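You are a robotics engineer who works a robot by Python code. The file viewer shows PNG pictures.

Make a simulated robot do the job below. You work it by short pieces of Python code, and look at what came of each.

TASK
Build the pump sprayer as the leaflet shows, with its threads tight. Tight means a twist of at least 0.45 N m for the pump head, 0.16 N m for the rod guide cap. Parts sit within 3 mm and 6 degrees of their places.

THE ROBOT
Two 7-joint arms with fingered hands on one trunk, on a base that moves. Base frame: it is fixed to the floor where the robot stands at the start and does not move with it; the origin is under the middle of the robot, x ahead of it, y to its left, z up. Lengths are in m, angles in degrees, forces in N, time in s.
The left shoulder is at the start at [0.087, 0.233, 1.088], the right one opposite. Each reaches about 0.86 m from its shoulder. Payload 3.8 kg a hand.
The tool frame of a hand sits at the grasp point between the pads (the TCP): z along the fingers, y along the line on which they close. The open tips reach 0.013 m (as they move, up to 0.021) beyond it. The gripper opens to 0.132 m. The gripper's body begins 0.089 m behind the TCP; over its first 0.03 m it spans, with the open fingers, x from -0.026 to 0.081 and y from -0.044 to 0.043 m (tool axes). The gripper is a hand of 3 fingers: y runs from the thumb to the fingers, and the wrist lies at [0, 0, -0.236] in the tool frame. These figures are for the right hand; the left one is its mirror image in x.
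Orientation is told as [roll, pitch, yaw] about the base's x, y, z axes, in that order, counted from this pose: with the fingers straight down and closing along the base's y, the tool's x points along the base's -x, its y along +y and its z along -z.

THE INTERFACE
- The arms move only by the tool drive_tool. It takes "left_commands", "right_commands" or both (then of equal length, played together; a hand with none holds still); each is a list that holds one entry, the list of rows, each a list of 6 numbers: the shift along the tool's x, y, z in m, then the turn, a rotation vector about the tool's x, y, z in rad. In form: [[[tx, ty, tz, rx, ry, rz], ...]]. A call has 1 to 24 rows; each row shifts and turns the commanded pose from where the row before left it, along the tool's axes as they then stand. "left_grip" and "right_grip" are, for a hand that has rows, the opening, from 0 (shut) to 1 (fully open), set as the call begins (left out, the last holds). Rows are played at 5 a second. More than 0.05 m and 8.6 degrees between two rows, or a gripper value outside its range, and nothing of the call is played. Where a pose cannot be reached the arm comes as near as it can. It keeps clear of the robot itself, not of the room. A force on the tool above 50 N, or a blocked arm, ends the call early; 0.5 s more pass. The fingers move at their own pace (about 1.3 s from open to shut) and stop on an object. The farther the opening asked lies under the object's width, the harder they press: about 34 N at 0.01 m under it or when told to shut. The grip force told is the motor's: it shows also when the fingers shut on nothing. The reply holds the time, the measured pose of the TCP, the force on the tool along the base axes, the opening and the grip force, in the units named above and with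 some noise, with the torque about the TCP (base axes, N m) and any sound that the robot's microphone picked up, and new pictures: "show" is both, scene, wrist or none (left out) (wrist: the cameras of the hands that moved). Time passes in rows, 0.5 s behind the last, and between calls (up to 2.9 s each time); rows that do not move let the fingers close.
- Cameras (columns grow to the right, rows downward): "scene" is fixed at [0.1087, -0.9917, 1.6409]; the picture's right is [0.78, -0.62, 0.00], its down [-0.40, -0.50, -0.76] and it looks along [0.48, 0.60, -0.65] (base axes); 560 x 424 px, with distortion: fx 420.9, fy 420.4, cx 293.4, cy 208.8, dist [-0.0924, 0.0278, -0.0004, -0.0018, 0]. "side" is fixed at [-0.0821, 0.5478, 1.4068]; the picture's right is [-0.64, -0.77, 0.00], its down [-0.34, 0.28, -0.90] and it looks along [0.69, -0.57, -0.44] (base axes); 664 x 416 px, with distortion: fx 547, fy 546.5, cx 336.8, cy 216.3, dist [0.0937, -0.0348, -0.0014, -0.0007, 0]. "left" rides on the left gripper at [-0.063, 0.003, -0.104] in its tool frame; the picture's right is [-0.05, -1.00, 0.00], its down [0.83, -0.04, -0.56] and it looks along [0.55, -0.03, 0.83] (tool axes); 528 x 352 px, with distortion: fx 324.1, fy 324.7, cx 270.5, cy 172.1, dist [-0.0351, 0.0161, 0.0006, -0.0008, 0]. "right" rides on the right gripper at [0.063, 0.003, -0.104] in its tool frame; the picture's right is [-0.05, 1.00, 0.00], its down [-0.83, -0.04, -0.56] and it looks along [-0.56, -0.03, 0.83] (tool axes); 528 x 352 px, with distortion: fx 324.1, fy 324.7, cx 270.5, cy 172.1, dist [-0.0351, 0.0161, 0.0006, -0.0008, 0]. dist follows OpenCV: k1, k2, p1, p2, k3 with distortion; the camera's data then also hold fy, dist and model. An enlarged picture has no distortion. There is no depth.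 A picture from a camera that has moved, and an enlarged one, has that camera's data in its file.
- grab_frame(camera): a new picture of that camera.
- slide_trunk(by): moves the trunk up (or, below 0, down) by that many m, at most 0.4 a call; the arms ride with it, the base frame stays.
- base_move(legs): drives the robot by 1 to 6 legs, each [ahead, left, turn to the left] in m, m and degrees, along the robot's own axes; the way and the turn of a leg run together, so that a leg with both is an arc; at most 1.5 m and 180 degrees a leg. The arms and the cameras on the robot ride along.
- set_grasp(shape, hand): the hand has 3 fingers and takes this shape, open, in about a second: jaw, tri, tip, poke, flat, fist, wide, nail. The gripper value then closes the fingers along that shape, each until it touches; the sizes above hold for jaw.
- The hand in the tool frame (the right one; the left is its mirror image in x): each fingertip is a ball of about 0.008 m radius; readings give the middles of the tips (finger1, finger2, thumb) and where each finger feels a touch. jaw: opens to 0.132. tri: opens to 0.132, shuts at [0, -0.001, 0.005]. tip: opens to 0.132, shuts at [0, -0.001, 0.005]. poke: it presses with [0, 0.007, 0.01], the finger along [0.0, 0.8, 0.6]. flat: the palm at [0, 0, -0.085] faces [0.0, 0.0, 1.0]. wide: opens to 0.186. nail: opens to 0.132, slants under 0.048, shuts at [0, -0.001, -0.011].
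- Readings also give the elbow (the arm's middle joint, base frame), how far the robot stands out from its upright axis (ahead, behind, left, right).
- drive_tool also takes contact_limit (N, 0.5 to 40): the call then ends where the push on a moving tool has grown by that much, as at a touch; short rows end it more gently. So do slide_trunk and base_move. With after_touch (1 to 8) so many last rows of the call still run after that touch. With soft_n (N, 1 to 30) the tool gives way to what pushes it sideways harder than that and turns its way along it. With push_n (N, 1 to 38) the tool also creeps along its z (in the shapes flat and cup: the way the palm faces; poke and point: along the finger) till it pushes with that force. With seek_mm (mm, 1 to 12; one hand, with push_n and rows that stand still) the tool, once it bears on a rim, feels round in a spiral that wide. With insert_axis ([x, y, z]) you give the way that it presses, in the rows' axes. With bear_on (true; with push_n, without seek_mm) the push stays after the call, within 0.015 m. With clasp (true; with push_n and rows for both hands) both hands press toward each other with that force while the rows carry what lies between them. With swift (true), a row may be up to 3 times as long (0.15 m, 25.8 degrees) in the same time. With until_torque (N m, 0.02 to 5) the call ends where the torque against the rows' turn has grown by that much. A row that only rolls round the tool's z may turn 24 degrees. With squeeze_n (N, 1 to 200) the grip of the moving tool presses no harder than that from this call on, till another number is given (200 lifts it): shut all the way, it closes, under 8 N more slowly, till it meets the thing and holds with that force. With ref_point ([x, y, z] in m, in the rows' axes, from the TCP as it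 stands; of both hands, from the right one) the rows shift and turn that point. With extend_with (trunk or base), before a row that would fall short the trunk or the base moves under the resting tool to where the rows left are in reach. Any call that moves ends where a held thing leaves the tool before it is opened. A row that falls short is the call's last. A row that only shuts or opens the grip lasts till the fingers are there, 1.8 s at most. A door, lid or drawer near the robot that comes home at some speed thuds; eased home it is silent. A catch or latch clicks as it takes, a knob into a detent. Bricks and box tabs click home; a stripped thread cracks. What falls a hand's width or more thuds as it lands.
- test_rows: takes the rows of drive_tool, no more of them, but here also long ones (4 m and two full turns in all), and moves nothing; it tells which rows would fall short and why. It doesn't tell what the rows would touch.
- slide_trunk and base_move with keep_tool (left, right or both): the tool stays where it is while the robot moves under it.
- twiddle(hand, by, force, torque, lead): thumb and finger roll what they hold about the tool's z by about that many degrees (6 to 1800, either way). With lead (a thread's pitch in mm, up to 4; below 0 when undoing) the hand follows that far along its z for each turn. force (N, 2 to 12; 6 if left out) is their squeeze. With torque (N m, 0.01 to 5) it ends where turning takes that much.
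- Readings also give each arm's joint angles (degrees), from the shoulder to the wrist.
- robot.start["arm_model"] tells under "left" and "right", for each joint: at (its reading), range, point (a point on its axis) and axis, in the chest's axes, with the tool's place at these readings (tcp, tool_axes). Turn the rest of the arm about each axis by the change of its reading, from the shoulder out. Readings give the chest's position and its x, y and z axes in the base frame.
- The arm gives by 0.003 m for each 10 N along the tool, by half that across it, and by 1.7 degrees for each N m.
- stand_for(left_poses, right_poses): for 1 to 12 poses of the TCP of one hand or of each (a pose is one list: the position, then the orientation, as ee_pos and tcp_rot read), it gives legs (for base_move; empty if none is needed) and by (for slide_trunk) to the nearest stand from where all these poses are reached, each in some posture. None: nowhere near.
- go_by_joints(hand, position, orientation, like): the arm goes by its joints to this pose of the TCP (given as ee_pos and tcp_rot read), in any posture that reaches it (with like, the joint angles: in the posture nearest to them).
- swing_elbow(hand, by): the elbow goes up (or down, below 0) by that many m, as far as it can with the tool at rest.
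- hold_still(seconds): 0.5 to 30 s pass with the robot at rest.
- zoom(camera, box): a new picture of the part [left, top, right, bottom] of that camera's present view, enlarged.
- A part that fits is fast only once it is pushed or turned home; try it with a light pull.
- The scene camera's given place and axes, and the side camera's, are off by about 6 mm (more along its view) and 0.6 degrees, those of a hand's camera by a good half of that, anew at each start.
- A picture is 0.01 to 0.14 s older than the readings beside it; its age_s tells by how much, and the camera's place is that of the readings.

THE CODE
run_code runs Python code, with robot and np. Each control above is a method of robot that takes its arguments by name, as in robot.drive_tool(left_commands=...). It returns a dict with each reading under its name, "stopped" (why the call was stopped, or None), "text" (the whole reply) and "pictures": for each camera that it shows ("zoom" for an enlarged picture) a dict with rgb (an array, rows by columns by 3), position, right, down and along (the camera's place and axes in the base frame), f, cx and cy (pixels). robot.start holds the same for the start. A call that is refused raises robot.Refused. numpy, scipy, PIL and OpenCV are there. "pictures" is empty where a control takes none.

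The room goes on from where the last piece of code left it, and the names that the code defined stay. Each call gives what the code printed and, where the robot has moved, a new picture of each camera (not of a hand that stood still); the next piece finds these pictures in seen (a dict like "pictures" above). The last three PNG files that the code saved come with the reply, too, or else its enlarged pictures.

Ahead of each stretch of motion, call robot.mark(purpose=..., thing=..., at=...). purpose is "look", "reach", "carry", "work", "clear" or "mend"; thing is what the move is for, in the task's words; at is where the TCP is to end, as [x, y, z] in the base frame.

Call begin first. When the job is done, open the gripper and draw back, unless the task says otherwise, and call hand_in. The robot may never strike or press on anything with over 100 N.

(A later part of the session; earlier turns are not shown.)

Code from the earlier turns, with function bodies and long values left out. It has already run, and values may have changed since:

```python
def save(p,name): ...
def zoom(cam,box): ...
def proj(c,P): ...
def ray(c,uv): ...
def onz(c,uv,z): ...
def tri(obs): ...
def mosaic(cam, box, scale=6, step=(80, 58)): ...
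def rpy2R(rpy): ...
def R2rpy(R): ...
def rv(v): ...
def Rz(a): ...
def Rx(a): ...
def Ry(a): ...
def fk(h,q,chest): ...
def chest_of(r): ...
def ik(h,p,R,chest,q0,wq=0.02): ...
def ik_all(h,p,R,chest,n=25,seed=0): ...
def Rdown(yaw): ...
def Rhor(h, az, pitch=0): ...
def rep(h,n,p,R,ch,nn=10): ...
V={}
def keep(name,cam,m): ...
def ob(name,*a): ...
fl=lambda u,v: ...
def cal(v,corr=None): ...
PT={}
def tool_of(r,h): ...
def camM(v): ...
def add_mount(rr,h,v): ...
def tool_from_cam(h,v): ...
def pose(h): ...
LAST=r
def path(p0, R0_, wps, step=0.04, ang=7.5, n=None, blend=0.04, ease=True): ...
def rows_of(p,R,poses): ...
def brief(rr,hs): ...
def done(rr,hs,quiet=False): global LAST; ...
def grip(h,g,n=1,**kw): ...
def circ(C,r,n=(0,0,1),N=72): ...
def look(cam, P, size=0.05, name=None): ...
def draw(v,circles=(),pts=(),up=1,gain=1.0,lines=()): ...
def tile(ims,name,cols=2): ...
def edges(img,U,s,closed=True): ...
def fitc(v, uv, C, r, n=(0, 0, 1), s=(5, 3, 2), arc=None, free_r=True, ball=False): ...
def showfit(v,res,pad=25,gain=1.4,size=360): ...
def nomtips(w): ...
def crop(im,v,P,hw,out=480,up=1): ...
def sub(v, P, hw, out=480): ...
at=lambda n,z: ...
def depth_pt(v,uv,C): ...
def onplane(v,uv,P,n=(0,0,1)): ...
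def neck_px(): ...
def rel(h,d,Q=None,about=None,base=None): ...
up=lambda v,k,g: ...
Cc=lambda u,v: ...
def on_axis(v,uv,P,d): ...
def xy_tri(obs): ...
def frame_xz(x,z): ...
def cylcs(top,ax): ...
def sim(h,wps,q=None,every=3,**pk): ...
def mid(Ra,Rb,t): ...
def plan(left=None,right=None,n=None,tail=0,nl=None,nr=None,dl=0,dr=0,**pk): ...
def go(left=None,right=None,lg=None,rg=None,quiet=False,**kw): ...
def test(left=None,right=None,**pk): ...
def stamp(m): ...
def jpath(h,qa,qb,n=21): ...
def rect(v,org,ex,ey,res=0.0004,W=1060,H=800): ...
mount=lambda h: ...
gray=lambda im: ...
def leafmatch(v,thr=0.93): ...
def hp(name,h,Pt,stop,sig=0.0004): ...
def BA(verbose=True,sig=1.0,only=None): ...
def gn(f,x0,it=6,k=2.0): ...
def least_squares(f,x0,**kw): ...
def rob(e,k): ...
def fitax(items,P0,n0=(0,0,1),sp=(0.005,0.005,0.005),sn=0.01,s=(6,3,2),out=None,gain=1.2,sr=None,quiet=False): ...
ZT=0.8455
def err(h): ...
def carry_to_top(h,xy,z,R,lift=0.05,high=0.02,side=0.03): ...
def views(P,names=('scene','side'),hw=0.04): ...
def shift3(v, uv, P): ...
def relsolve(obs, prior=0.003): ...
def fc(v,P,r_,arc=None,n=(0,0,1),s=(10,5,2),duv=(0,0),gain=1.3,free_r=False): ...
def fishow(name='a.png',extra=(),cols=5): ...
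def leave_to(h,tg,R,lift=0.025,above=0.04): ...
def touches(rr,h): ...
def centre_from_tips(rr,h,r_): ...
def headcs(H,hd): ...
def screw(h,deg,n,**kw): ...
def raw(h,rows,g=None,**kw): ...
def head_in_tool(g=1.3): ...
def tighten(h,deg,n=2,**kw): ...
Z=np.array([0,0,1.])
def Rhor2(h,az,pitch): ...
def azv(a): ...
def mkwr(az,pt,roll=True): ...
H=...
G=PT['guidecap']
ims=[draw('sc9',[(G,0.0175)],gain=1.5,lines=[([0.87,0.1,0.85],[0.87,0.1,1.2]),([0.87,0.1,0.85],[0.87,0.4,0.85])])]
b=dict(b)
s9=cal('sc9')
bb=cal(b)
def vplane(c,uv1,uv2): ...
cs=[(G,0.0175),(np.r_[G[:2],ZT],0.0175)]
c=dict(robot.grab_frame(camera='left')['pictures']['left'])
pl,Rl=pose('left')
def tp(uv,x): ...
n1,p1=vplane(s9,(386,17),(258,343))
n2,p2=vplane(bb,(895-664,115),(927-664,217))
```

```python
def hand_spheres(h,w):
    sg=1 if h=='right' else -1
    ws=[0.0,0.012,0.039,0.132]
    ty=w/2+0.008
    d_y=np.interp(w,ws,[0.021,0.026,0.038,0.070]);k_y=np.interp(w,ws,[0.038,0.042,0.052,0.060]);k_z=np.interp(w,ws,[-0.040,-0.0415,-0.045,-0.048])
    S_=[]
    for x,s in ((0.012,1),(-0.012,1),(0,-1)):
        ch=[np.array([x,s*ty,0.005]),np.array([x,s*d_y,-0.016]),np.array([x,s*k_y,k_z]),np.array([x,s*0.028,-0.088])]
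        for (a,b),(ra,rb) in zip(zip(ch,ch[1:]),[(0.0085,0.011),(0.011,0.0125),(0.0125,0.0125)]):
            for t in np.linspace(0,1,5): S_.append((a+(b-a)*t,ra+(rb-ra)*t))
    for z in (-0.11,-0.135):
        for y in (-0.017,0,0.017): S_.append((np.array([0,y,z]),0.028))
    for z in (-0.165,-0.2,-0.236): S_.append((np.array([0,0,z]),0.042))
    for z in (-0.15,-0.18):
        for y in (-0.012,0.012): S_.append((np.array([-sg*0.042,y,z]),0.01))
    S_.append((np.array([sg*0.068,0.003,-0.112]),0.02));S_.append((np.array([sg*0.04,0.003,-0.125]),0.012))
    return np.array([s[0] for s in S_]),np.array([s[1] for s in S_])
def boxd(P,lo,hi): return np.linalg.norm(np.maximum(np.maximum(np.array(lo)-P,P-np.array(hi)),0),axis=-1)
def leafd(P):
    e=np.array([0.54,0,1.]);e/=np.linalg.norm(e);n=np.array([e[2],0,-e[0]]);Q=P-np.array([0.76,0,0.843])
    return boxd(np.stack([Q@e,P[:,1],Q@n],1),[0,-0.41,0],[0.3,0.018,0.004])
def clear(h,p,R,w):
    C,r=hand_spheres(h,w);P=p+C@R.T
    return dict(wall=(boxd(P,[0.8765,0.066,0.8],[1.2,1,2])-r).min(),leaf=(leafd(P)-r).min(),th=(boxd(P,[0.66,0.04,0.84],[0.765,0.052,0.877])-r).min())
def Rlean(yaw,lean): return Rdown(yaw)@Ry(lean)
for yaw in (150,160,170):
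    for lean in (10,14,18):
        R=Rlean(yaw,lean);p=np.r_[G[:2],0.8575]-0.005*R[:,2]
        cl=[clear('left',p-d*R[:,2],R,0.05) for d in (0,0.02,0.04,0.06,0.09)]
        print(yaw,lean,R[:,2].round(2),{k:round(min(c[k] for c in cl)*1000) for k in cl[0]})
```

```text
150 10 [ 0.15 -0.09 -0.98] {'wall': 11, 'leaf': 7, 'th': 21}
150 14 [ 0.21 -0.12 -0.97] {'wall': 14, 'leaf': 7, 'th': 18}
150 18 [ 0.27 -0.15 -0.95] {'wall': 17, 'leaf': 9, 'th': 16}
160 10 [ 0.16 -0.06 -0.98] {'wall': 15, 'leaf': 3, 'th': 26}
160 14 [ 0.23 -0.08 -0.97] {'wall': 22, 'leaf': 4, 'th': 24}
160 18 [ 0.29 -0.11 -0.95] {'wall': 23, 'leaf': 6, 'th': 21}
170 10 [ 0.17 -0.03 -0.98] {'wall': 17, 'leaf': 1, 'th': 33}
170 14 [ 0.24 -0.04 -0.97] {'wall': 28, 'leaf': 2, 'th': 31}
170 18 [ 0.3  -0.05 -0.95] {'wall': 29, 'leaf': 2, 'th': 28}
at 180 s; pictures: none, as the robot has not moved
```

```python
Rg=Rlean(148,12);Pg=np.r_[G[:2],0.8572]-Rg@np.array([0,0.0,0.005])
pl,Rl=pose('left')
pre=Pg-0.035*Rg[:,2]+[-0.002,0.004,0]
wl=[(pl+[0,0.03,0.025],Rl),(np.array([0.68,-0.12,1.13]),Rhor('left',-88,40)),(np.array([0.70,-0.02,1.08]),Rdown(-40)@Ry(-10)),(np.array([0.72,0.05,1.04]),Rdown(40)),(np.array([0.755,0.095,1.0]),Rlean(115,6)),(pre-0.06*Rg[:,2]+[-0.015,0.012,0],Rg),(pre,Rg)]
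ps=path(pl,Rl,wl,ang=8.2);print(len(ps))
cl=[clear('left',p,R,0.05) for p,R in ps];print({k:round(min(c[k] for c in cl)*1000) for k in cl[0]})
sim('left',wl,every=5,ang=8.2)
print(robot.test_rows(left_commands=[rows_of(pl,Rl,path(pl,Rl,wl,n=24))])['text'])
```

```text
39
{'wall': 19, 'leaf': 18, 'th': 29}
0 [ 0.672 -0.222  1.112] [  88.   61.  -44.  119.  -55.   22. -124.] elbow [0.56 0.28 1.03] wrist [0.66 0.01 1.12] err 0.0
5 [ 0.68  -0.124  1.128] [ 112.   73.  -49.  109.  -53.   63. -110.] elbow [0.54 0.3  1.15] wrist [0.67 0.06 1.27] err 0.0
10 [ 0.693 -0.056  1.098] [128.  73. -62. 108. -64.  84. -76.] elbow [0.54 0.29 1.2 ] wrist [0.65 0.03 1.31] err 0.0
15 [ 0.705 -0.003  1.071] [134.  70. -73. 104. -68.  97. -45.] elbow [0.54 0.27 1.22] wrist [0.68 0.01 1.3 ] err 0.0
20 [0.715 0.032 1.05 ] [135.  72. -79. 100. -67.  98. -10.] elbow [0.54 0.27 1.22] wrist [0.7  0.03 1.29] err 0.0
25 [0.73  0.062 1.029] [134.  74. -84.  97. -66.  96.  23.] elbow [0.53 0.29 1.22] wrist [0.73 0.07 1.27] err 0.0
30 [0.749 0.087 1.007] [133.  78. -89.  96. -66.  90.  58.] elbow [0.52 0.3  1.21] wrist [0.74 0.11 1.24] err 0.0
35 [0.791 0.107 0.963] [130.  80. -93.  96. -72.  77.  93.] elbow [0.51 0.31 1.2 ] wrist [0.76 0.13 1.2 ] err 0.0
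38 [0.825 0.091 0.896] [123.  73. -96.  91. -76.  68. 100.] elbow [0.54 0.29 1.17] wrist [0.78 0.12 1.13] err 0.0
every row is in reach
left fingertips at the last pose, as now bent (base frame): [[0.809, 0.086, 0.891], [0.828, 0.073, 0.896], [0.833, 0.103, 0.895]]
at 180 s; pictures: scene, side
```

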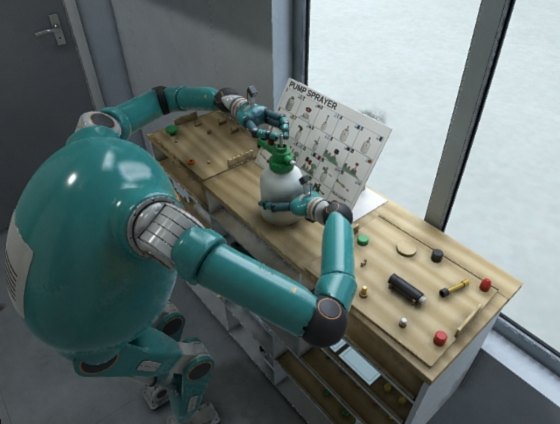

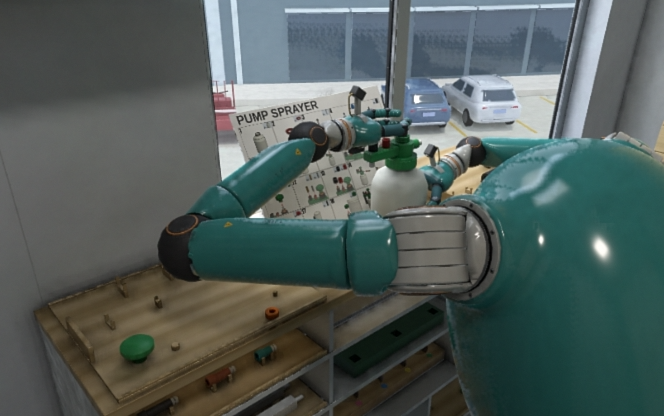

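```python
robot.mark(purpose='reach',thing='rod guide cap',at=list(Pg))
rr=go(wl,lg=0.05/0.132,ang=8.2)
m=keep('L18','left',mosaic('left',[120,0,420,260],3))
save(draw(m,[(G,0.0178),(G,0.005),(np.r_[G[:2],ZT],0.0185)],gain=1.6),'a.png')
```

```text
t 188.7 stopped: None
  left p [0.8252 0.0924 0.8974] rpy [ -0.2  12.1 148.1] F [-0.1, 0.1, -0.4] M [0.0, 0.02, -0.03] w 0.0504 gf 0.0 q [123.5, 73.5, -96.2, 91.8, -76.4, 68.1, 100.4]
   tips [[-0.0113, 0.0327, 0.0047], [0.0118, 0.0328, 0.0044], [0.0002, -0.0347, 0.0036]]
  | right_touch: [[0.0111, 0.0593, 0.0006], [-0.0121, 0.0595, 0.0023], [-0.0003, -0.0595, 0.0052]]
  | left joints allow a turn about the tool's z of: [270.0, -70.0]
at 189 s; pictures: scene, left, side, a.png
```

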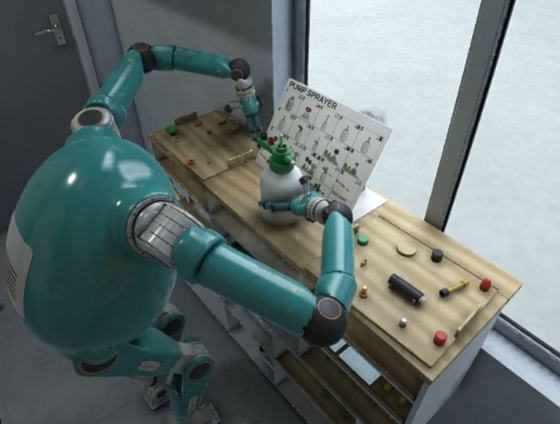

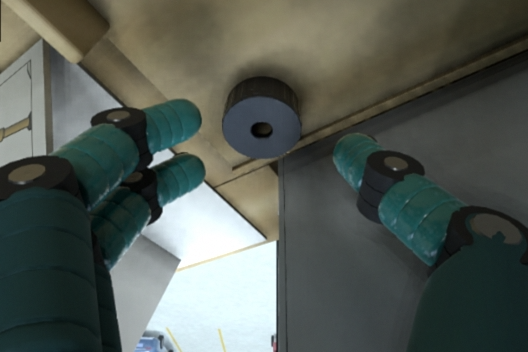

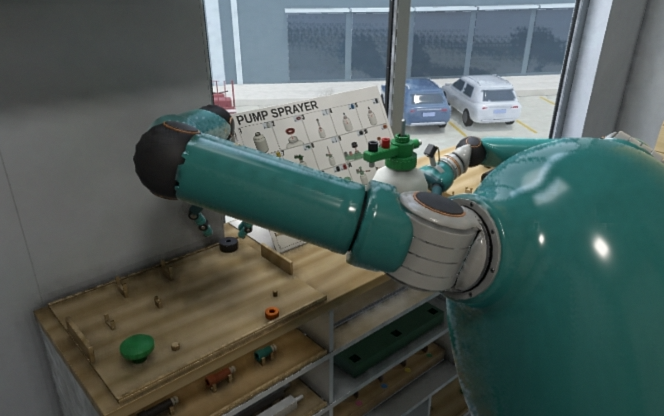

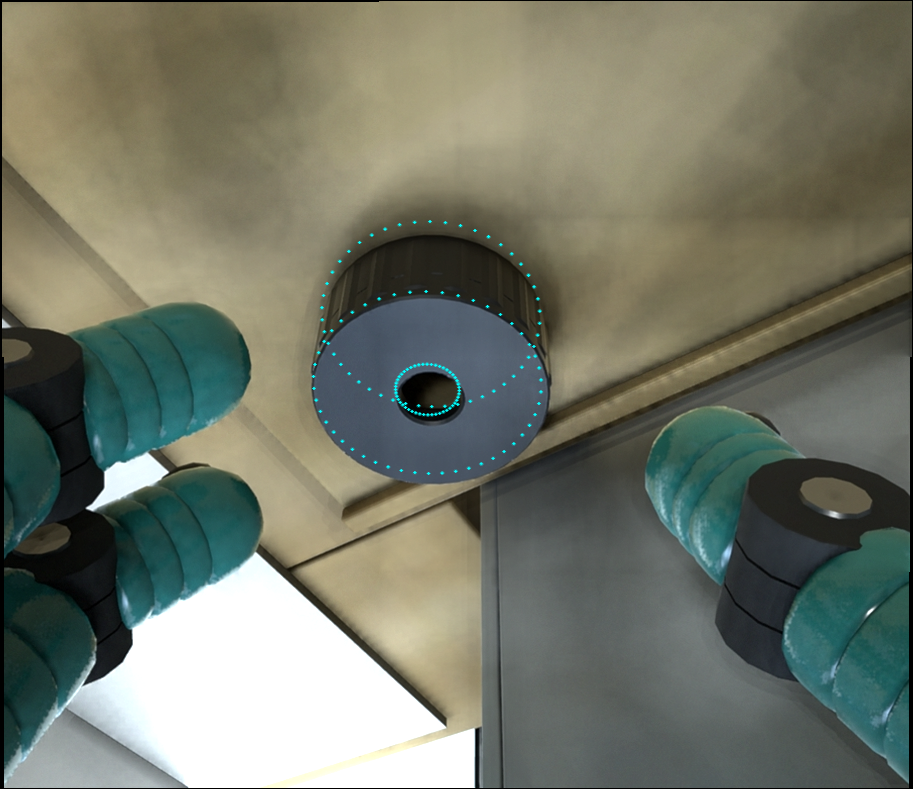

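```python
look('side',G,0.06,'sd16');out=[]
G2,_=fitax([('L18',0,0.018,None),('L18',0,0.005,None),('sd16',0,0.018,(10,170)),('sd16',0,0.005,None)],G,s=(9,5,3,2),out=out,sr=0.0005)
look('side',H+[0,0,0.01],0.06,'sd17');look('scene',H+[0,0,0.01],0.06,'sc10')
H,n=fitax([('sd17',0,0.0122,(200,340)),('sd17',-0.0125,0.0235,[(170,390)]),('sd17',-0.041,0.0325,[(250,380)]),
 ('sc10',0,0.0122,(180,360)),('sc10',-0.0125,0.0235,[(170,390)]),('sc10',-0.041,0.0325,[(170,290)])],H,s=(8,4,2),sr=0.0004)
T=H+[0,0,0.032]
cs=[(T,0.004),(H,0.004),(H,0.0122)]
tile(out+[draw(sub('sd17',H+0.015*Z,0.03),cs),draw(sub('sc10',H+0.015*Z,0.03),cs)],'a.png')
```

```text
fit [0.8358 0.0815 0.8629] axis [-0.  0.  1.] tilt 0.0 err [1.48, 1.01, 0.91, 0.88] ('dr', array([0., 0., 0., 0.]))
fit [ 0.6708 -0.2459  1.0674] axis [-0. -0.  1.] tilt 0.0 err [0.25, 0.53, None, 0.25, 0.87, 1.96] ('dr', array([-0.,  0.,  0., -0.,  0.,  0.]))
at 189 s; pictures: a.png
```

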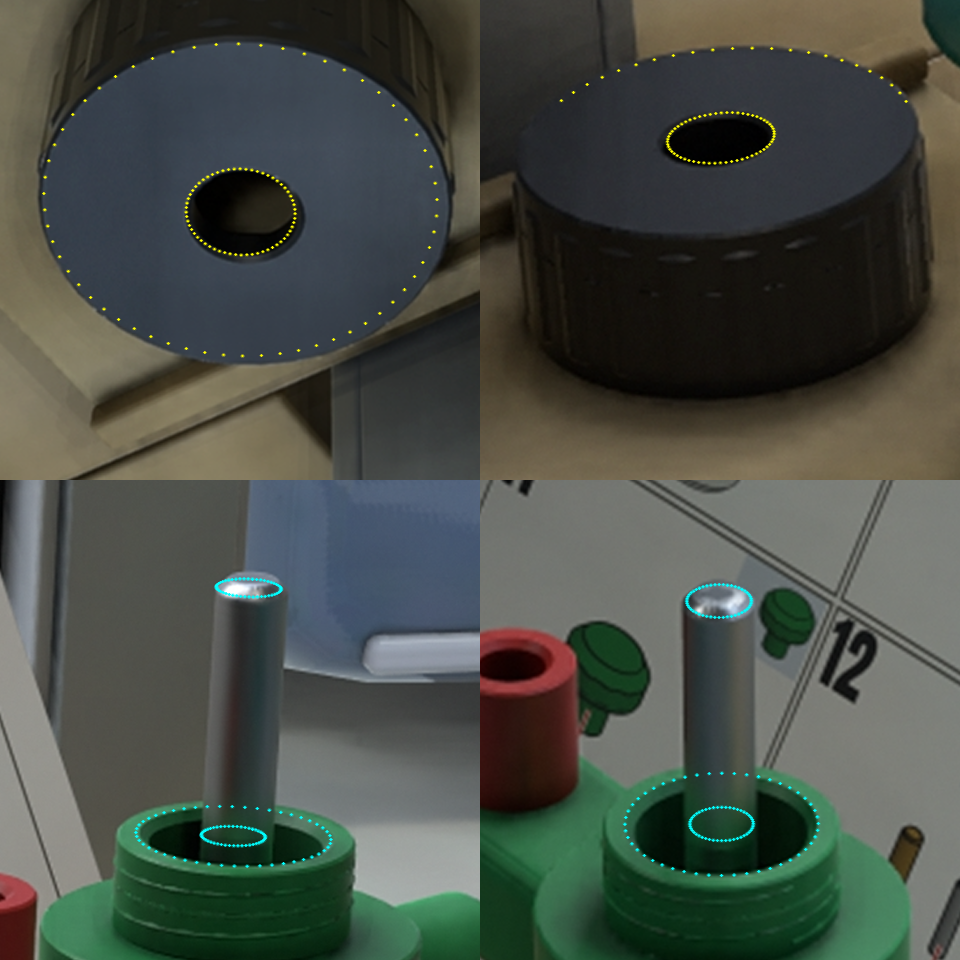

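```python
G=np.array([0.836,0.0820,0.863]);T=np.array([0.6706,-0.2461,1.101])
Rg=Rlean(148,11.5);Pg=np.r_[G[:2],0.8568]-Rg@np.array([0,-0.001,0.005])
print(clear('left',Pg,Rg,0.05))
rr=go([(Pg-0.018*Rg[:,2],Rg),(Pg,Rg)],n=6,contact_limit=3,blend=0.01)
```

```text
{'wall': np.float64(0.008986362260830782), 'leaf': np.float64(0.006538979451735354), 'th': np.float64(0.02011430402172339)}
t 190.7 stopped: None
  left p [0.8345 0.0798 0.8633] rpy [  0.4  11.6 148. ] F [-0.1, -0.6, -0.4] M [-0.02, 0.01, 0.03] w 0.0504 gf 0.1 q [122.6, 69.8, -99.6, 89.1, -76.1, 64.1, 100.3]
   tips [[-0.0113, 0.0327, 0.0047], [0.0118, 0.0328, 0.0044], [0.0002, -0.0347, 0.0036]]
  | right_touch: [[0.0111, 0.059, 0.001], [-0.0118, 0.0586, 0.0034], [0.0003, -0.0601, 0.0047]]
  | left joints allow a turn about the tool's z of: [270.0, -70.0]
at 191 s; pictures: scene, left, side
```

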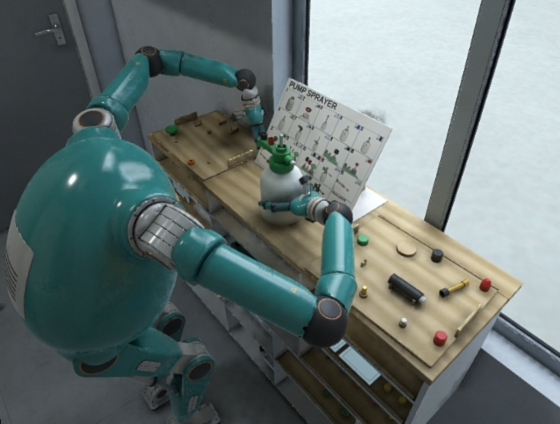

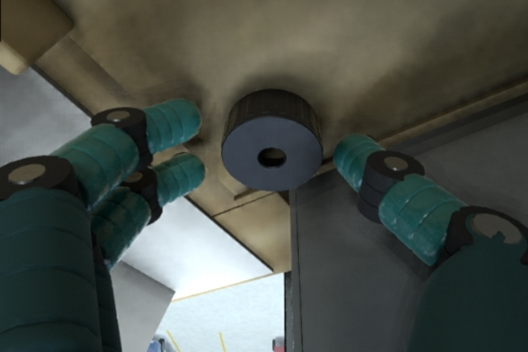

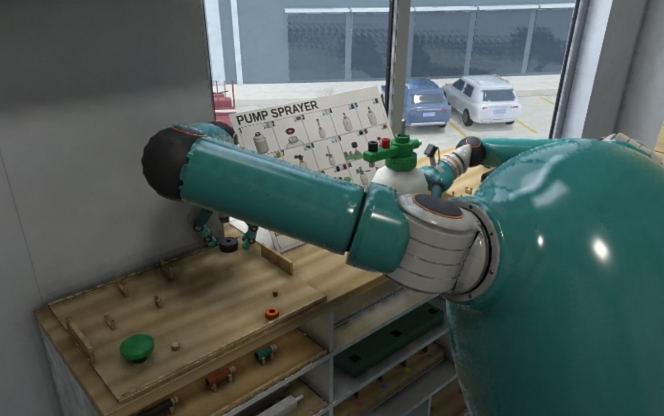

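```python
look('side',G,0.06,'sd16');pl,Rl=pose('left');c=cal('sd16')
tips=[pl+Rl@np.array(t) for t in LAST['left_fingertips']];print(np.round(tips,4))
cs=[(t,r_,ray(c,proj(c,t)[0])) for t,r_ in zip(tips,(0.0076,0.0076,0.0086))]+[(G,0.0183)]
save(draw('sd16',cs,up=1.5,gain=1.6),'a.png')
```

```text
[[0.8085 0.0574 0.8567]
 [0.8276 0.0454 0.8616]
 [0.8537 0.1087 0.8596]]
at 191 s; pictures: a.png
```

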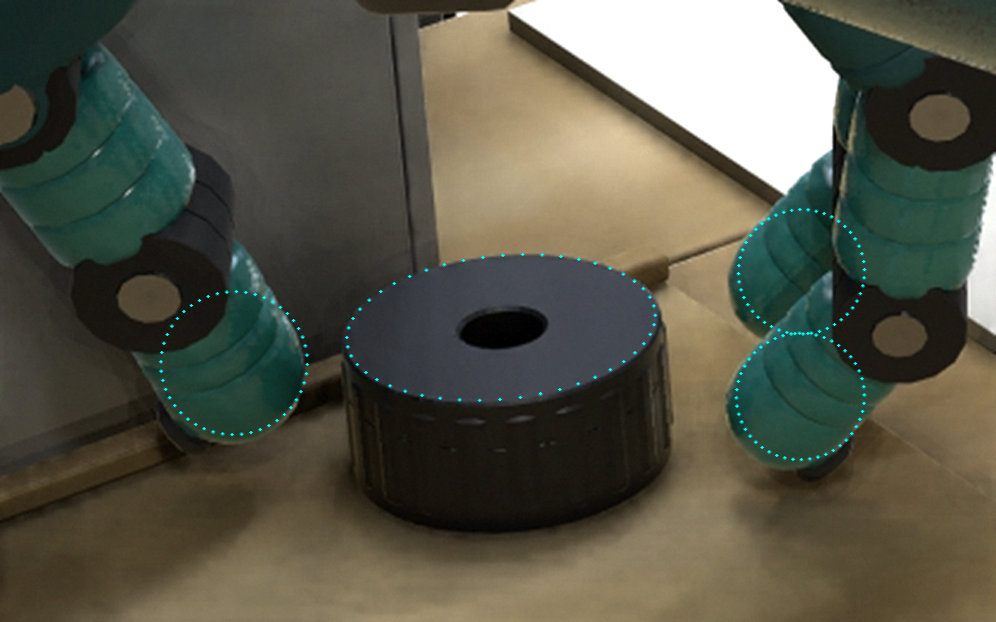

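```python
rr=go([rel('left',[0.0005,0.0008,-0.001])],n=1,tail=4,lg=0.0,squeeze_n=10)
print(centre_from_tips(rr,'left',0.0187))
```

```text
t 192.2 stopped: None
  left p [0.8343 0.0822 0.8627] rpy [  0.5  11.6 148.2] F [-1.1, -0.5, 2.0] M [-0.06, 0.08, -0.02] w 0.0299 gf 10.3 q [122.5, 69.9, -99.5, 89.1, -76.0, 64.1, 100.1]
   tips [[-0.0118, 0.0237, 0.0051], [0.0124, 0.0235, 0.0051], [0.0001, -0.0232, 0.004]]
  | left_mean force: [-0.33, -0.47, 2.23]
  | left_touch: [[-0.0113, 0.0199, 0.009], [0.008, 0.019, 0.0049], [0.0, -0.0165, 0.0044]]
  | right_mean force: [0.52, 0.23, 0.01]
  | right_touch: [[0.0108, 0.0591, 0.0011], [-0.0125, 0.0594, 0.003], [0.0006, -0.0598, 0.0053]]
  | left joints allow a turn about the tool's z of: [270.0, -70.0]
[ 0.0001  0.0023 -0.0018]
at 192 s; pictures: scene, left, side
```

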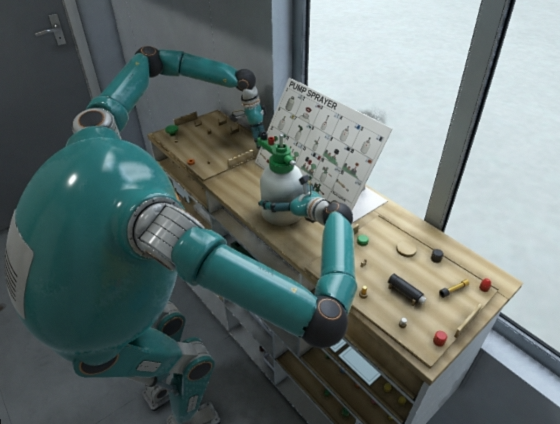

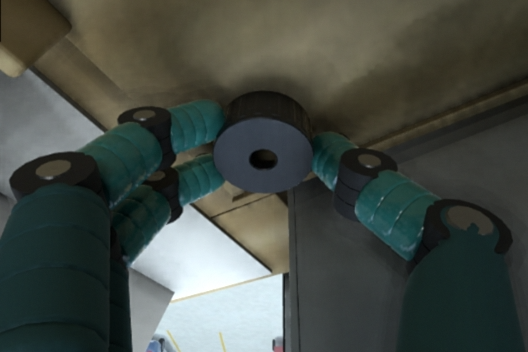

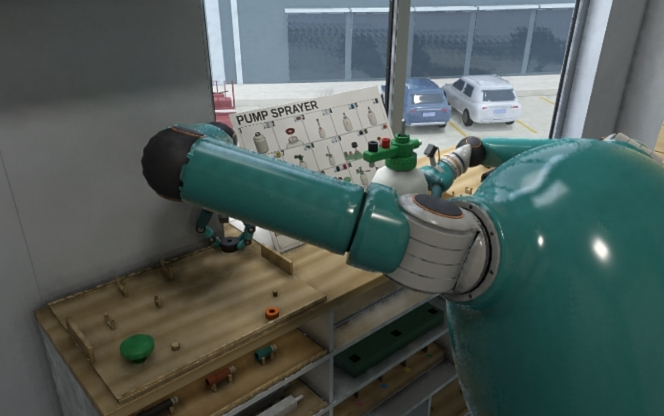

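```python
pl,Rl=pose('left')
keep('L19','left',mosaic('left',[200,80,330,200],4));out=[]
Gt,ng=fitax([('L19',0,0.0183,None),('L19',0,0.0053,None)],G+[-0.001,-0.002,0],s=(12,6,3,2),sp=(0.004,0.004,0.0008),sr=0.0004)
cap_t=Rl.T@(Gt-pl);cap_n=Rl.T@Z;print(cap_t,cap_n)
Rp=Rz(-8)@Rl
tg=T+[0,0,0.0225]-Rp@cap_t
robot.mark(purpose='carry',thing='rod guide cap',at=list(tg-[0,0,0.04]))
wl=[(pl-0.05*Rl[:,2]+[-0.002,0.006,0],Rl),(np.array([0.775,0.10,0.98]),Rl),(np.array([0.70,0.01,1.09]),Rp),(tg+[0,0.10,0.015],Rp),(tg+[0,0.02,0.018],Rp),(tg,Rp)]
ps=path(pl,Rl,wl);cl=[clear('left',p,R,0.035) for p,R in ps];print({k:round(min(c[k] for c in cl)*1000) for k in cl[0]})
sim('left',wl,every=5);t=test(wl)
if 'every row is in reach' in t['text']: rr=go(wl)
```

```text
fit [0.8327 0.081  0.8654] axis [-0.  0.  1.] tilt 0.0 err [0.75, 0.51] ('dr', array([0., 0.]))
[-0.0002  0.0019 -0.0028] [ 0.2004  0.0079 -0.9797]
{'wall': 15, 'leaf': 12, 'th': 29}
0 [0.83  0.087 0.883] [124.  71. -99.  90. -75.  66. 100.] elbow [0.55 0.28 1.17] wrist [0.79 0.11 1.11] err 0.0
5 [0.74  0.058 1.031] [141.  80. -93. 104. -67.  83. 107.] elbow [0.5  0.31 1.23] wrist [0.7  0.09 1.26] err 0.0
10 [ 0.683 -0.087  1.119] [153.  62. -87.  99. -58.  88. 121.] elbow [0.53 0.21 1.29] wrist [ 0.65 -0.06  1.35] err 0.0
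15 [ 0.672 -0.245  1.121] [156.  36. -87.  80. -57.  86. 128.] elbow [0.55 0.07 1.31] wrist [ 0.64 -0.21  1.35] err 0.0
16 rows; every row is in reach
left fingertips at the last pose, as now bent (base frame): [[0.647, -0.258, 1.111], [0.665, -0.273, 1.116], [0.686, -0.229, 1.114]]
t 195.9 stopped: None
  left p [ 0.6703 -0.2454  1.1175] rpy [ -0.2  11.5 139.8] F [-0.5, -0.2, -0.5] M [-0.01, 0.02, 0.0] w 0.0299 gf 7.4 q [155.2, 35.7, -85.9, 81.2, -57.6, 86.3, 128.7]
   tips [[-0.0118, 0.0237, 0.0051], [0.0123, 0.0233, 0.0053], [-0.0002, -0.024, 0.0044]]
  | left_touch: [[-0.01, 0.0179, 0.0062], [0.0075, 0.0188, 0.0041], [0.0014, -0.0165, 0.004]]
  | right_touch: [[0.0113, 0.0591, 0.0011], [-0.013, 0.0594, 0.0031], [-0.0003, -0.0602, 0.0044]]
  | left joints allow a turn about the tool's z of: [310.0, -50.0]
at 196 s; pictures: scene, left, side, 1271_zoom.png, 1272_zoom.png
```

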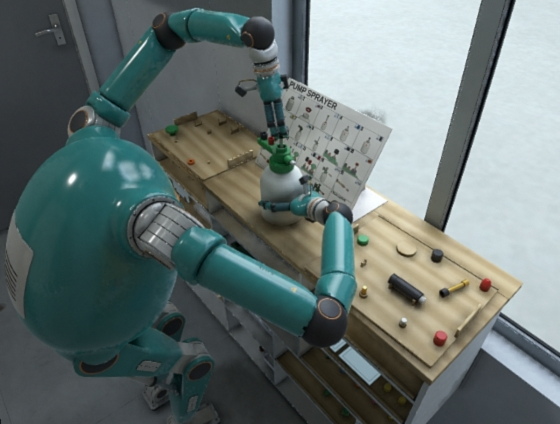

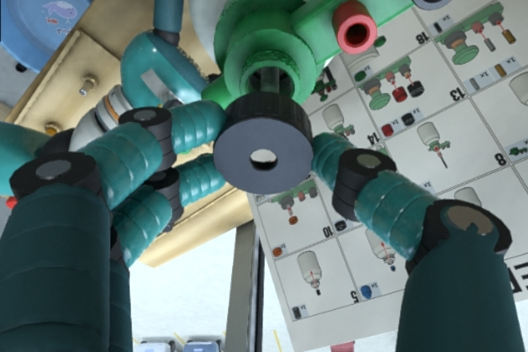

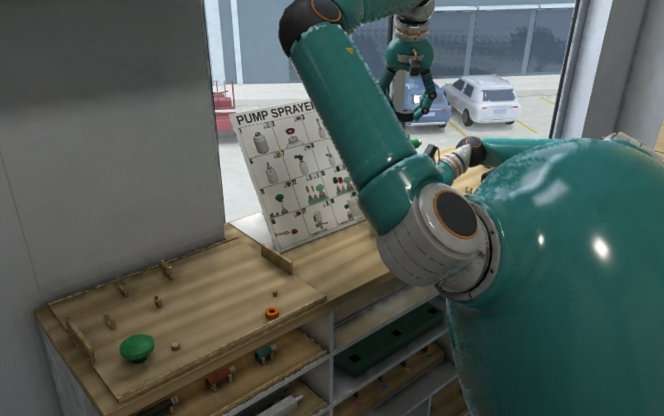

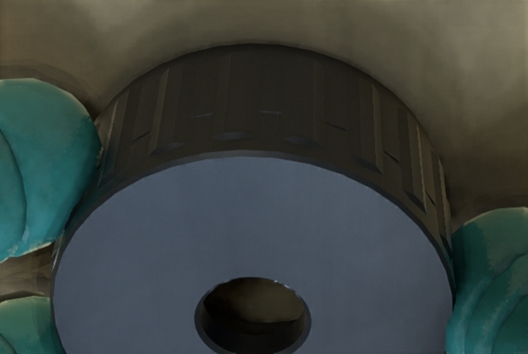

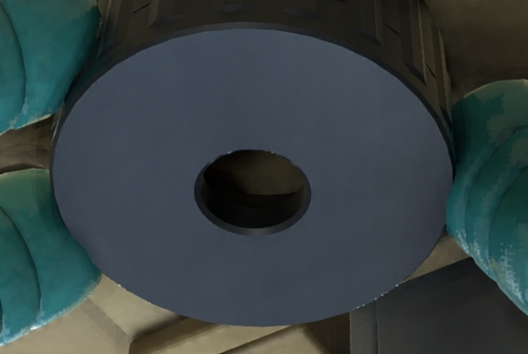

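```python
pl,Rl=pose('left');C=pl+Rl@cap_t;print(C,Rl@cap_n)
look('scene',H+[0,0,0.025],0.06,'sc11');keep('L20','left',mosaic('left',[190,10,390,205],4))
cs=[(H,0.0122),(H,0.0149),(H-0.0125*Z,0.0235),(C,0.0183),(C,0.0053),(C-0.0175*Z,0.018),(H+0.0466*azv(88),0.0085)]
tile([draw('sc11',cs,up=1.6,gain=1.4),draw('L20',cs,gain=1.2)],'a.png')
```

```text
[ 0.6685 -0.2463  1.1202] [-0.0069 -0.0098  0.9999]
at 196 s; pictures: a.png
```

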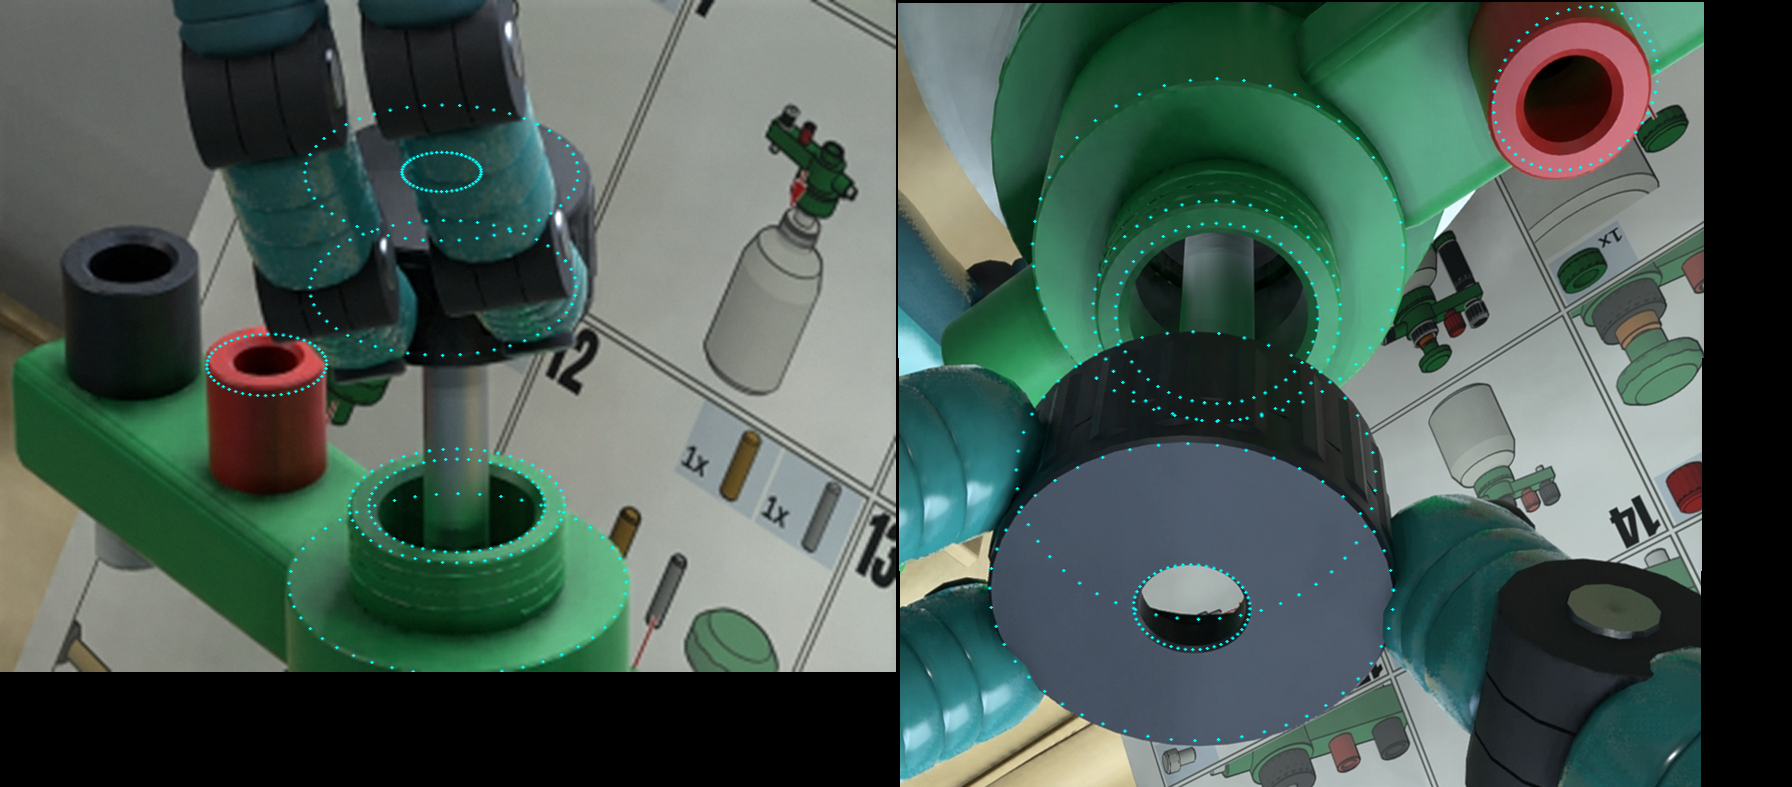

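```python
p0=pose('left');w1=rel('left',[0.0008,0.0013,-0.004],Rx(-0.5),C)
rows=rows_of(*p0,[w1]+[(w1[0]+[0,0,-0.0045*k],w1[1]) for k in range(1,10)])
rr=raw('left',rows,contact_limit=3)
look('scene',H+[0,0,0.015],0.06,'sc11');keep('L20','left',mosaic('left',[190,60,390,215],4))
tile([draw('sc11',up=1.4,gain=1.4),draw('L20',gain=1.2)],'a.png')
```

```text
t 198.5 stopped: stopped in row 10 (left hand): the force on the tool changed by as much as was asked; the commanded pose now lies on the row's line, as far along as the tool got
  left p [ 0.6723 -0.2461  1.0804] rpy [  0.4  12.  140. ] F [0.4, 0.0, 1.1] M [0.0, 0.01, 0.0] w 0.0302 gf 8.2 q [152.3, 37.0, -87.1, 87.2, -60.4, 81.1, 131.6]
   tips [[-0.0132, 0.0229, 0.0049], [0.0123, 0.0233, 0.0053], [0.0001, -0.023, 0.0036]]
  | left_touch: [[-0.0095, 0.018, 0.0046], [0.0082, 0.0188, 0.0044], [0.0012, -0.017, 0.004]]
  | right_touch: [[0.0106, 0.0593, 0.001], [-0.0117, 0.0596, 0.0031], [0.0002, -0.0602, 0.005]]
  | left joints allow a turn about the tool's z of: [310.0, -50.0]
  | stopped in row 10 (left hand): the force on the tool changed by as much as was asked; the commanded pose now lies on the row's line, as far along as the tool got
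at 198 s; pictures: scene, left, side, a.png
```

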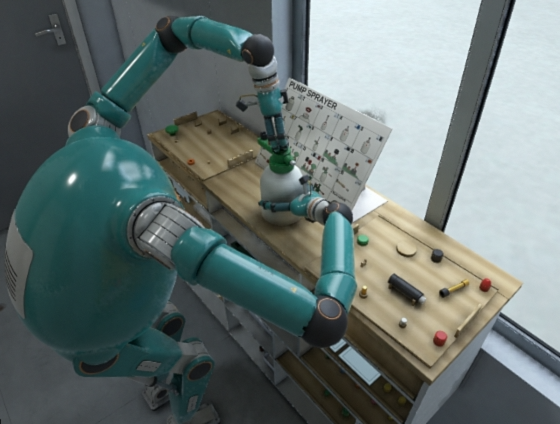

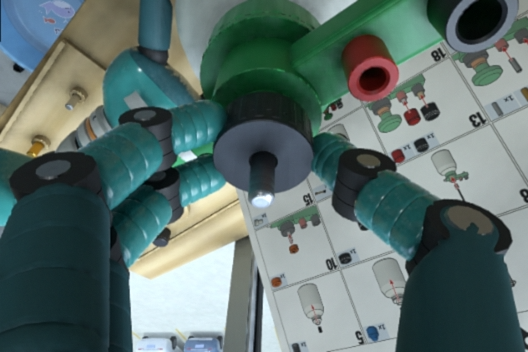

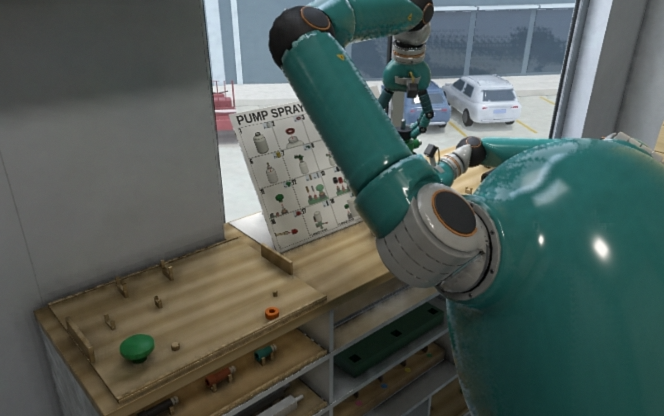

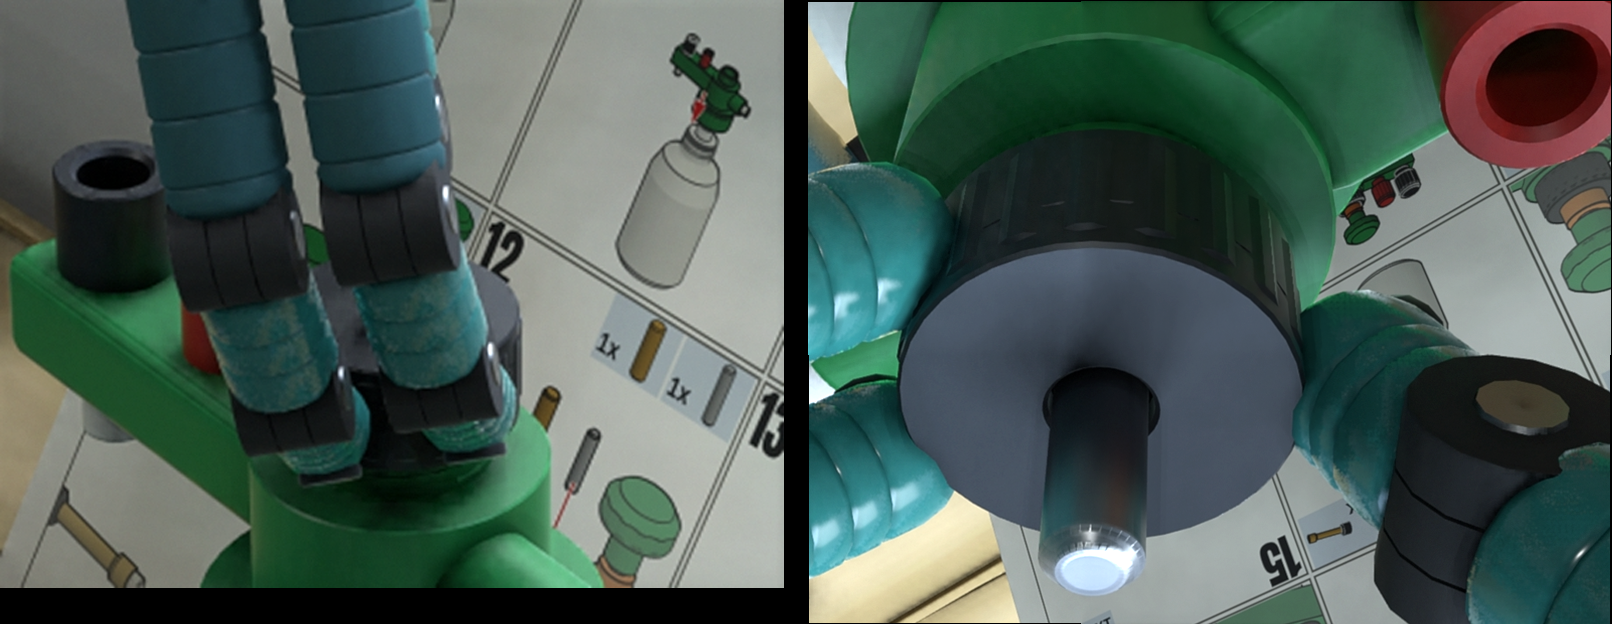

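```python
robot.mark(purpose='work',thing='rod guide cap',at=[0.671,-0.246,1.072])
p0=pose('left');axp=p0[0]+p0[1]@np.array([0.0001,0.0021,0.005]);print(axp)
ps=[rel('left',[0,0,-0.0006*min(1,k/2)-0.003*7.5*k/360],Rz(-7.5*k),axp,p0) for k in range(1,7)]
rows=rows_of(*p0,ps);print(robot.test_rows(left_commands=[rows])['text'].split('\n')[0])
ps=[rel('left',[0,0,-0.0006*min(1,k/2)-0.003*7.5*k/360],Rz(-7.5*k),axp,p0) for k in range(1,13)]
rows=rows_of(*p0,ps);t=robot.test_rows(left_commands=[rows])['text'];print(t.split('\n')[0])
if 'every row' in t: rr=raw('left',rows,until_torque=0.15)
print(rr['right_moment'],rr['right_ft_force'])
```

```text
[ 0.6718 -0.2485  1.0755]
every row is in reach
every row is in reach
t 201.3 stopped: None
  left p [ 0.6734 -0.2481  1.079 ] rpy [ 0.9 11.7 49.9] F [0.6, 1.7, 0.3] M [0.02, -0.03, -0.02] w 0.0294 gf 6.9 q [138.8, 30.3, -70.8, 70.2, -59.5, 98.6, 36.3]
   tips [[-0.0119, 0.0236, 0.0052], [0.0124, 0.0234, 0.0062], [0.0001, -0.023, 0.0036]]
  | left_touch: [[-0.0089, 0.0186, 0.0055], [0.0072, 0.0193, 0.0046], [0.0012, -0.0166, 0.0039]]
  | right_touch: [[0.0109, 0.0583, 0.0015], [-0.0124, 0.0588, 0.0024], [-0.0008, -0.0606, 0.0045]]
  | left joints allow a turn about the tool's z of: [210.0, -160.0]
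[-0.03, 0.01, -0.03] [0.0, -2.2, -0.1]
at 201 s; pictures: scene, left, side
```

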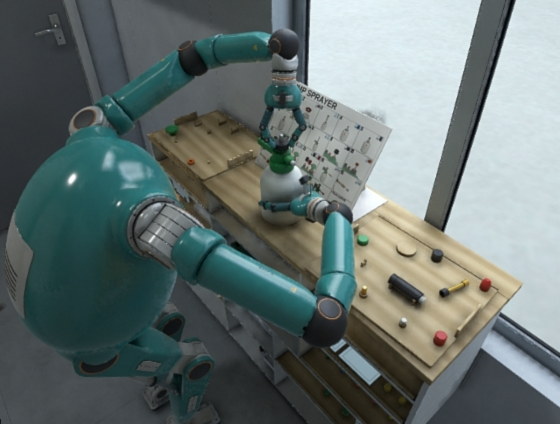

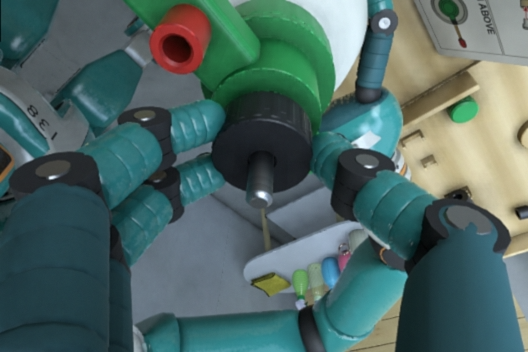

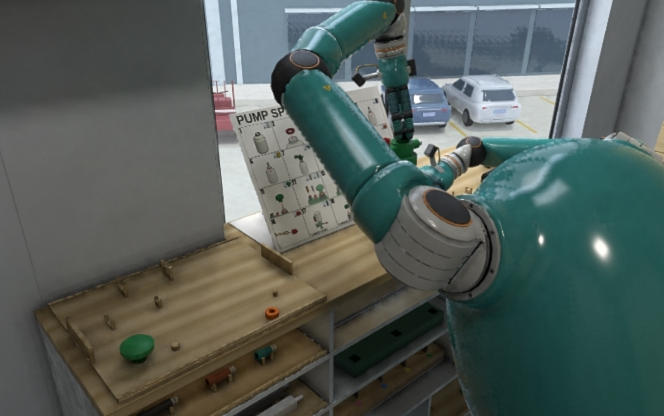

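```python
pl,Rl=pose('left');axp=pl+Rl@np.array([0.0001,0.0021,0.005]);print(axp)
rr=done(robot.set_grasp(shape='tip',hand='left'),['left'])
rr=go([(np.array([0.6708,-0.2462,1.079]),Rdown(105))],lg=0.052/0.132)
look('scene',H+[0,0,0.015],0.06,'sc11');keep('L20','left',mosaic('left',[170,40,410,230],3))
C=np.r_[H[:2],1.080]
cs=[(H-0.0125*Z,0.0235),(C,0.0183),(C,0.0053),(C-0.0175*Z,0.018),(T-0.002*Z,0.0045)]
tile([draw('sc11',cs,up=1.4,gain=1.4),draw('L20',cs,gain=1.2)],'a.png')
```

```text
[ 0.6711 -0.2476  1.0742]
t 202.2 stopped: None
  left p [ 0.6733 -0.2483  1.0791] rpy [ 0.8 11.7 50. ] F [0.7, 0.4, -0.2] M [-0.01, 0.0, -0.01] w 0.1236 gf 0.1 q [138.8, 30.3, -70.9, 70.2, -59.5, 98.5, 36.4]
   tips [[-0.0119, 0.0701, 0.0072], [0.0122, 0.0695, 0.0065], [0.0003, -0.0721, 0.0057]]
  | right_touch: [[0.0113, 0.0585, 0.0009], [-0.0125, 0.059, 0.0021], [-0.0001, -0.0596, 0.0052]]
t 204.5 stopped: None
  left p [ 0.6721 -0.2474  1.078 ] rpy [  0.1   0.2 104.9] F [-0.4, 0.5, -0.1] M [-0.03, 0.04, 0.0] w 0.0526 gf 0.1 q [148.6, 28.7, -83.1, 72.1, -57.6, 96.1, 91.5]
   tips [[-0.0119, 0.0329, 0.0051], [0.0117, 0.0324, 0.0049], [0.0, -0.0348, 0.0036]]
  | right_touch: [[0.0112, 0.0593, 0.0009], [-0.0126, 0.059, 0.0019], [-0.0004, -0.0602, 0.004]]
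  | left joints allow a turn about the tool's z of: [270.0, -90.0]
at 204 s; pictures: scene, left, side, a.png
```

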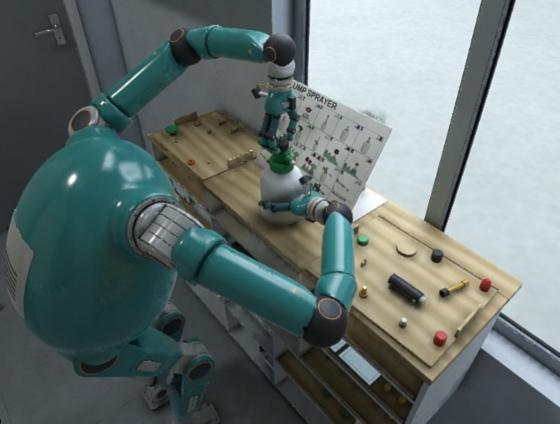

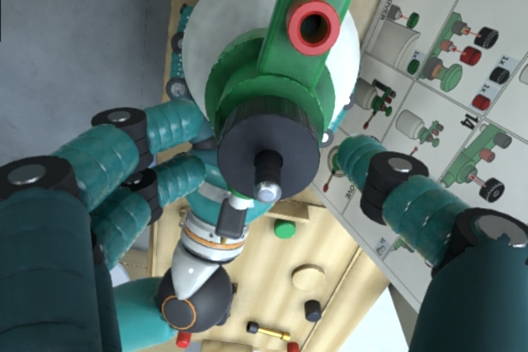

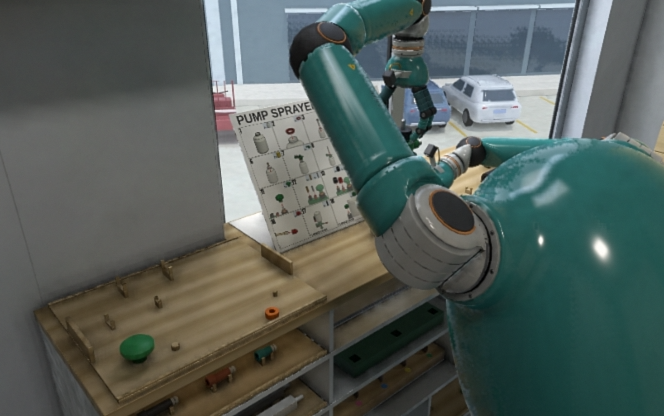

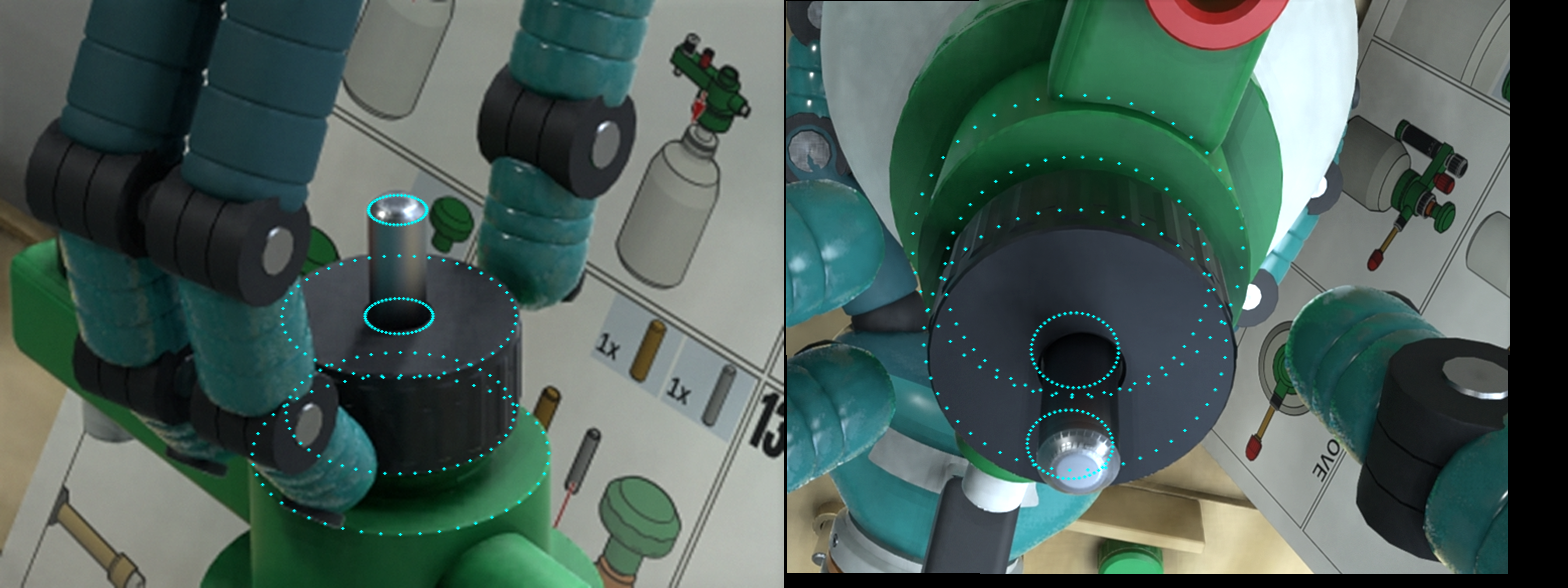

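```python
rr=robot.twiddle(hand='left',by=1200,force=7,torque=0.2,lead=3);done(rr,['left']);print(rr['right_moment'])
look('scene',H+[0,0,0.015],0.06,'sc11');keep('L20','left',mosaic('left',[170,40,410,230],3))
C=np.r_[H[:2],1.072]
cs=[(H-0.0125*Z,0.0235),(C,0.0183),(C,0.0053),(C-0.0175*Z,0.018),(T-0.002*Z,0.0045)]
tile([draw('sc11',cs,up=1.4,gain=1.4),draw('L20',cs,gain=1.2)],'a.png')
```

```text
t 289.2 stopped: the twist at the wrist rose to the torque asked for
  left p [ 0.6712 -0.2461  1.0742] rpy [  0.4  -1.1 -58.1] F [-0.1, 0.1, -0.2] M [0.02, 0.02, 0.01] w 0.0637 gf 0.0 q [138.7, 26.5, -66.3, 73.9, -71.5, 105.0, -65.7]
   tips [[-0.0118, 0.039, 0.0042], [0.0116, 0.0401, 0.0047], [0.0004, -0.0411, 0.0045]]
  | left_mean force: [-0.01, -0.73, 0.02]
  | right_mean force: [0.11, 0.78, -0.7]
  | right_touch: [[0.0109, 0.0594, 0.001], [-0.0121, 0.0604, 0.0033], [0.0001, -0.0601, 0.0055]]
  | fingers rolled: 981.0
  | strokes: 9
  | stopped: the twist at the wrist rose to the torque asked for
[0.02, 0.03, -0.04]
at 289 s; pictures: scene, left, side, a.png
```

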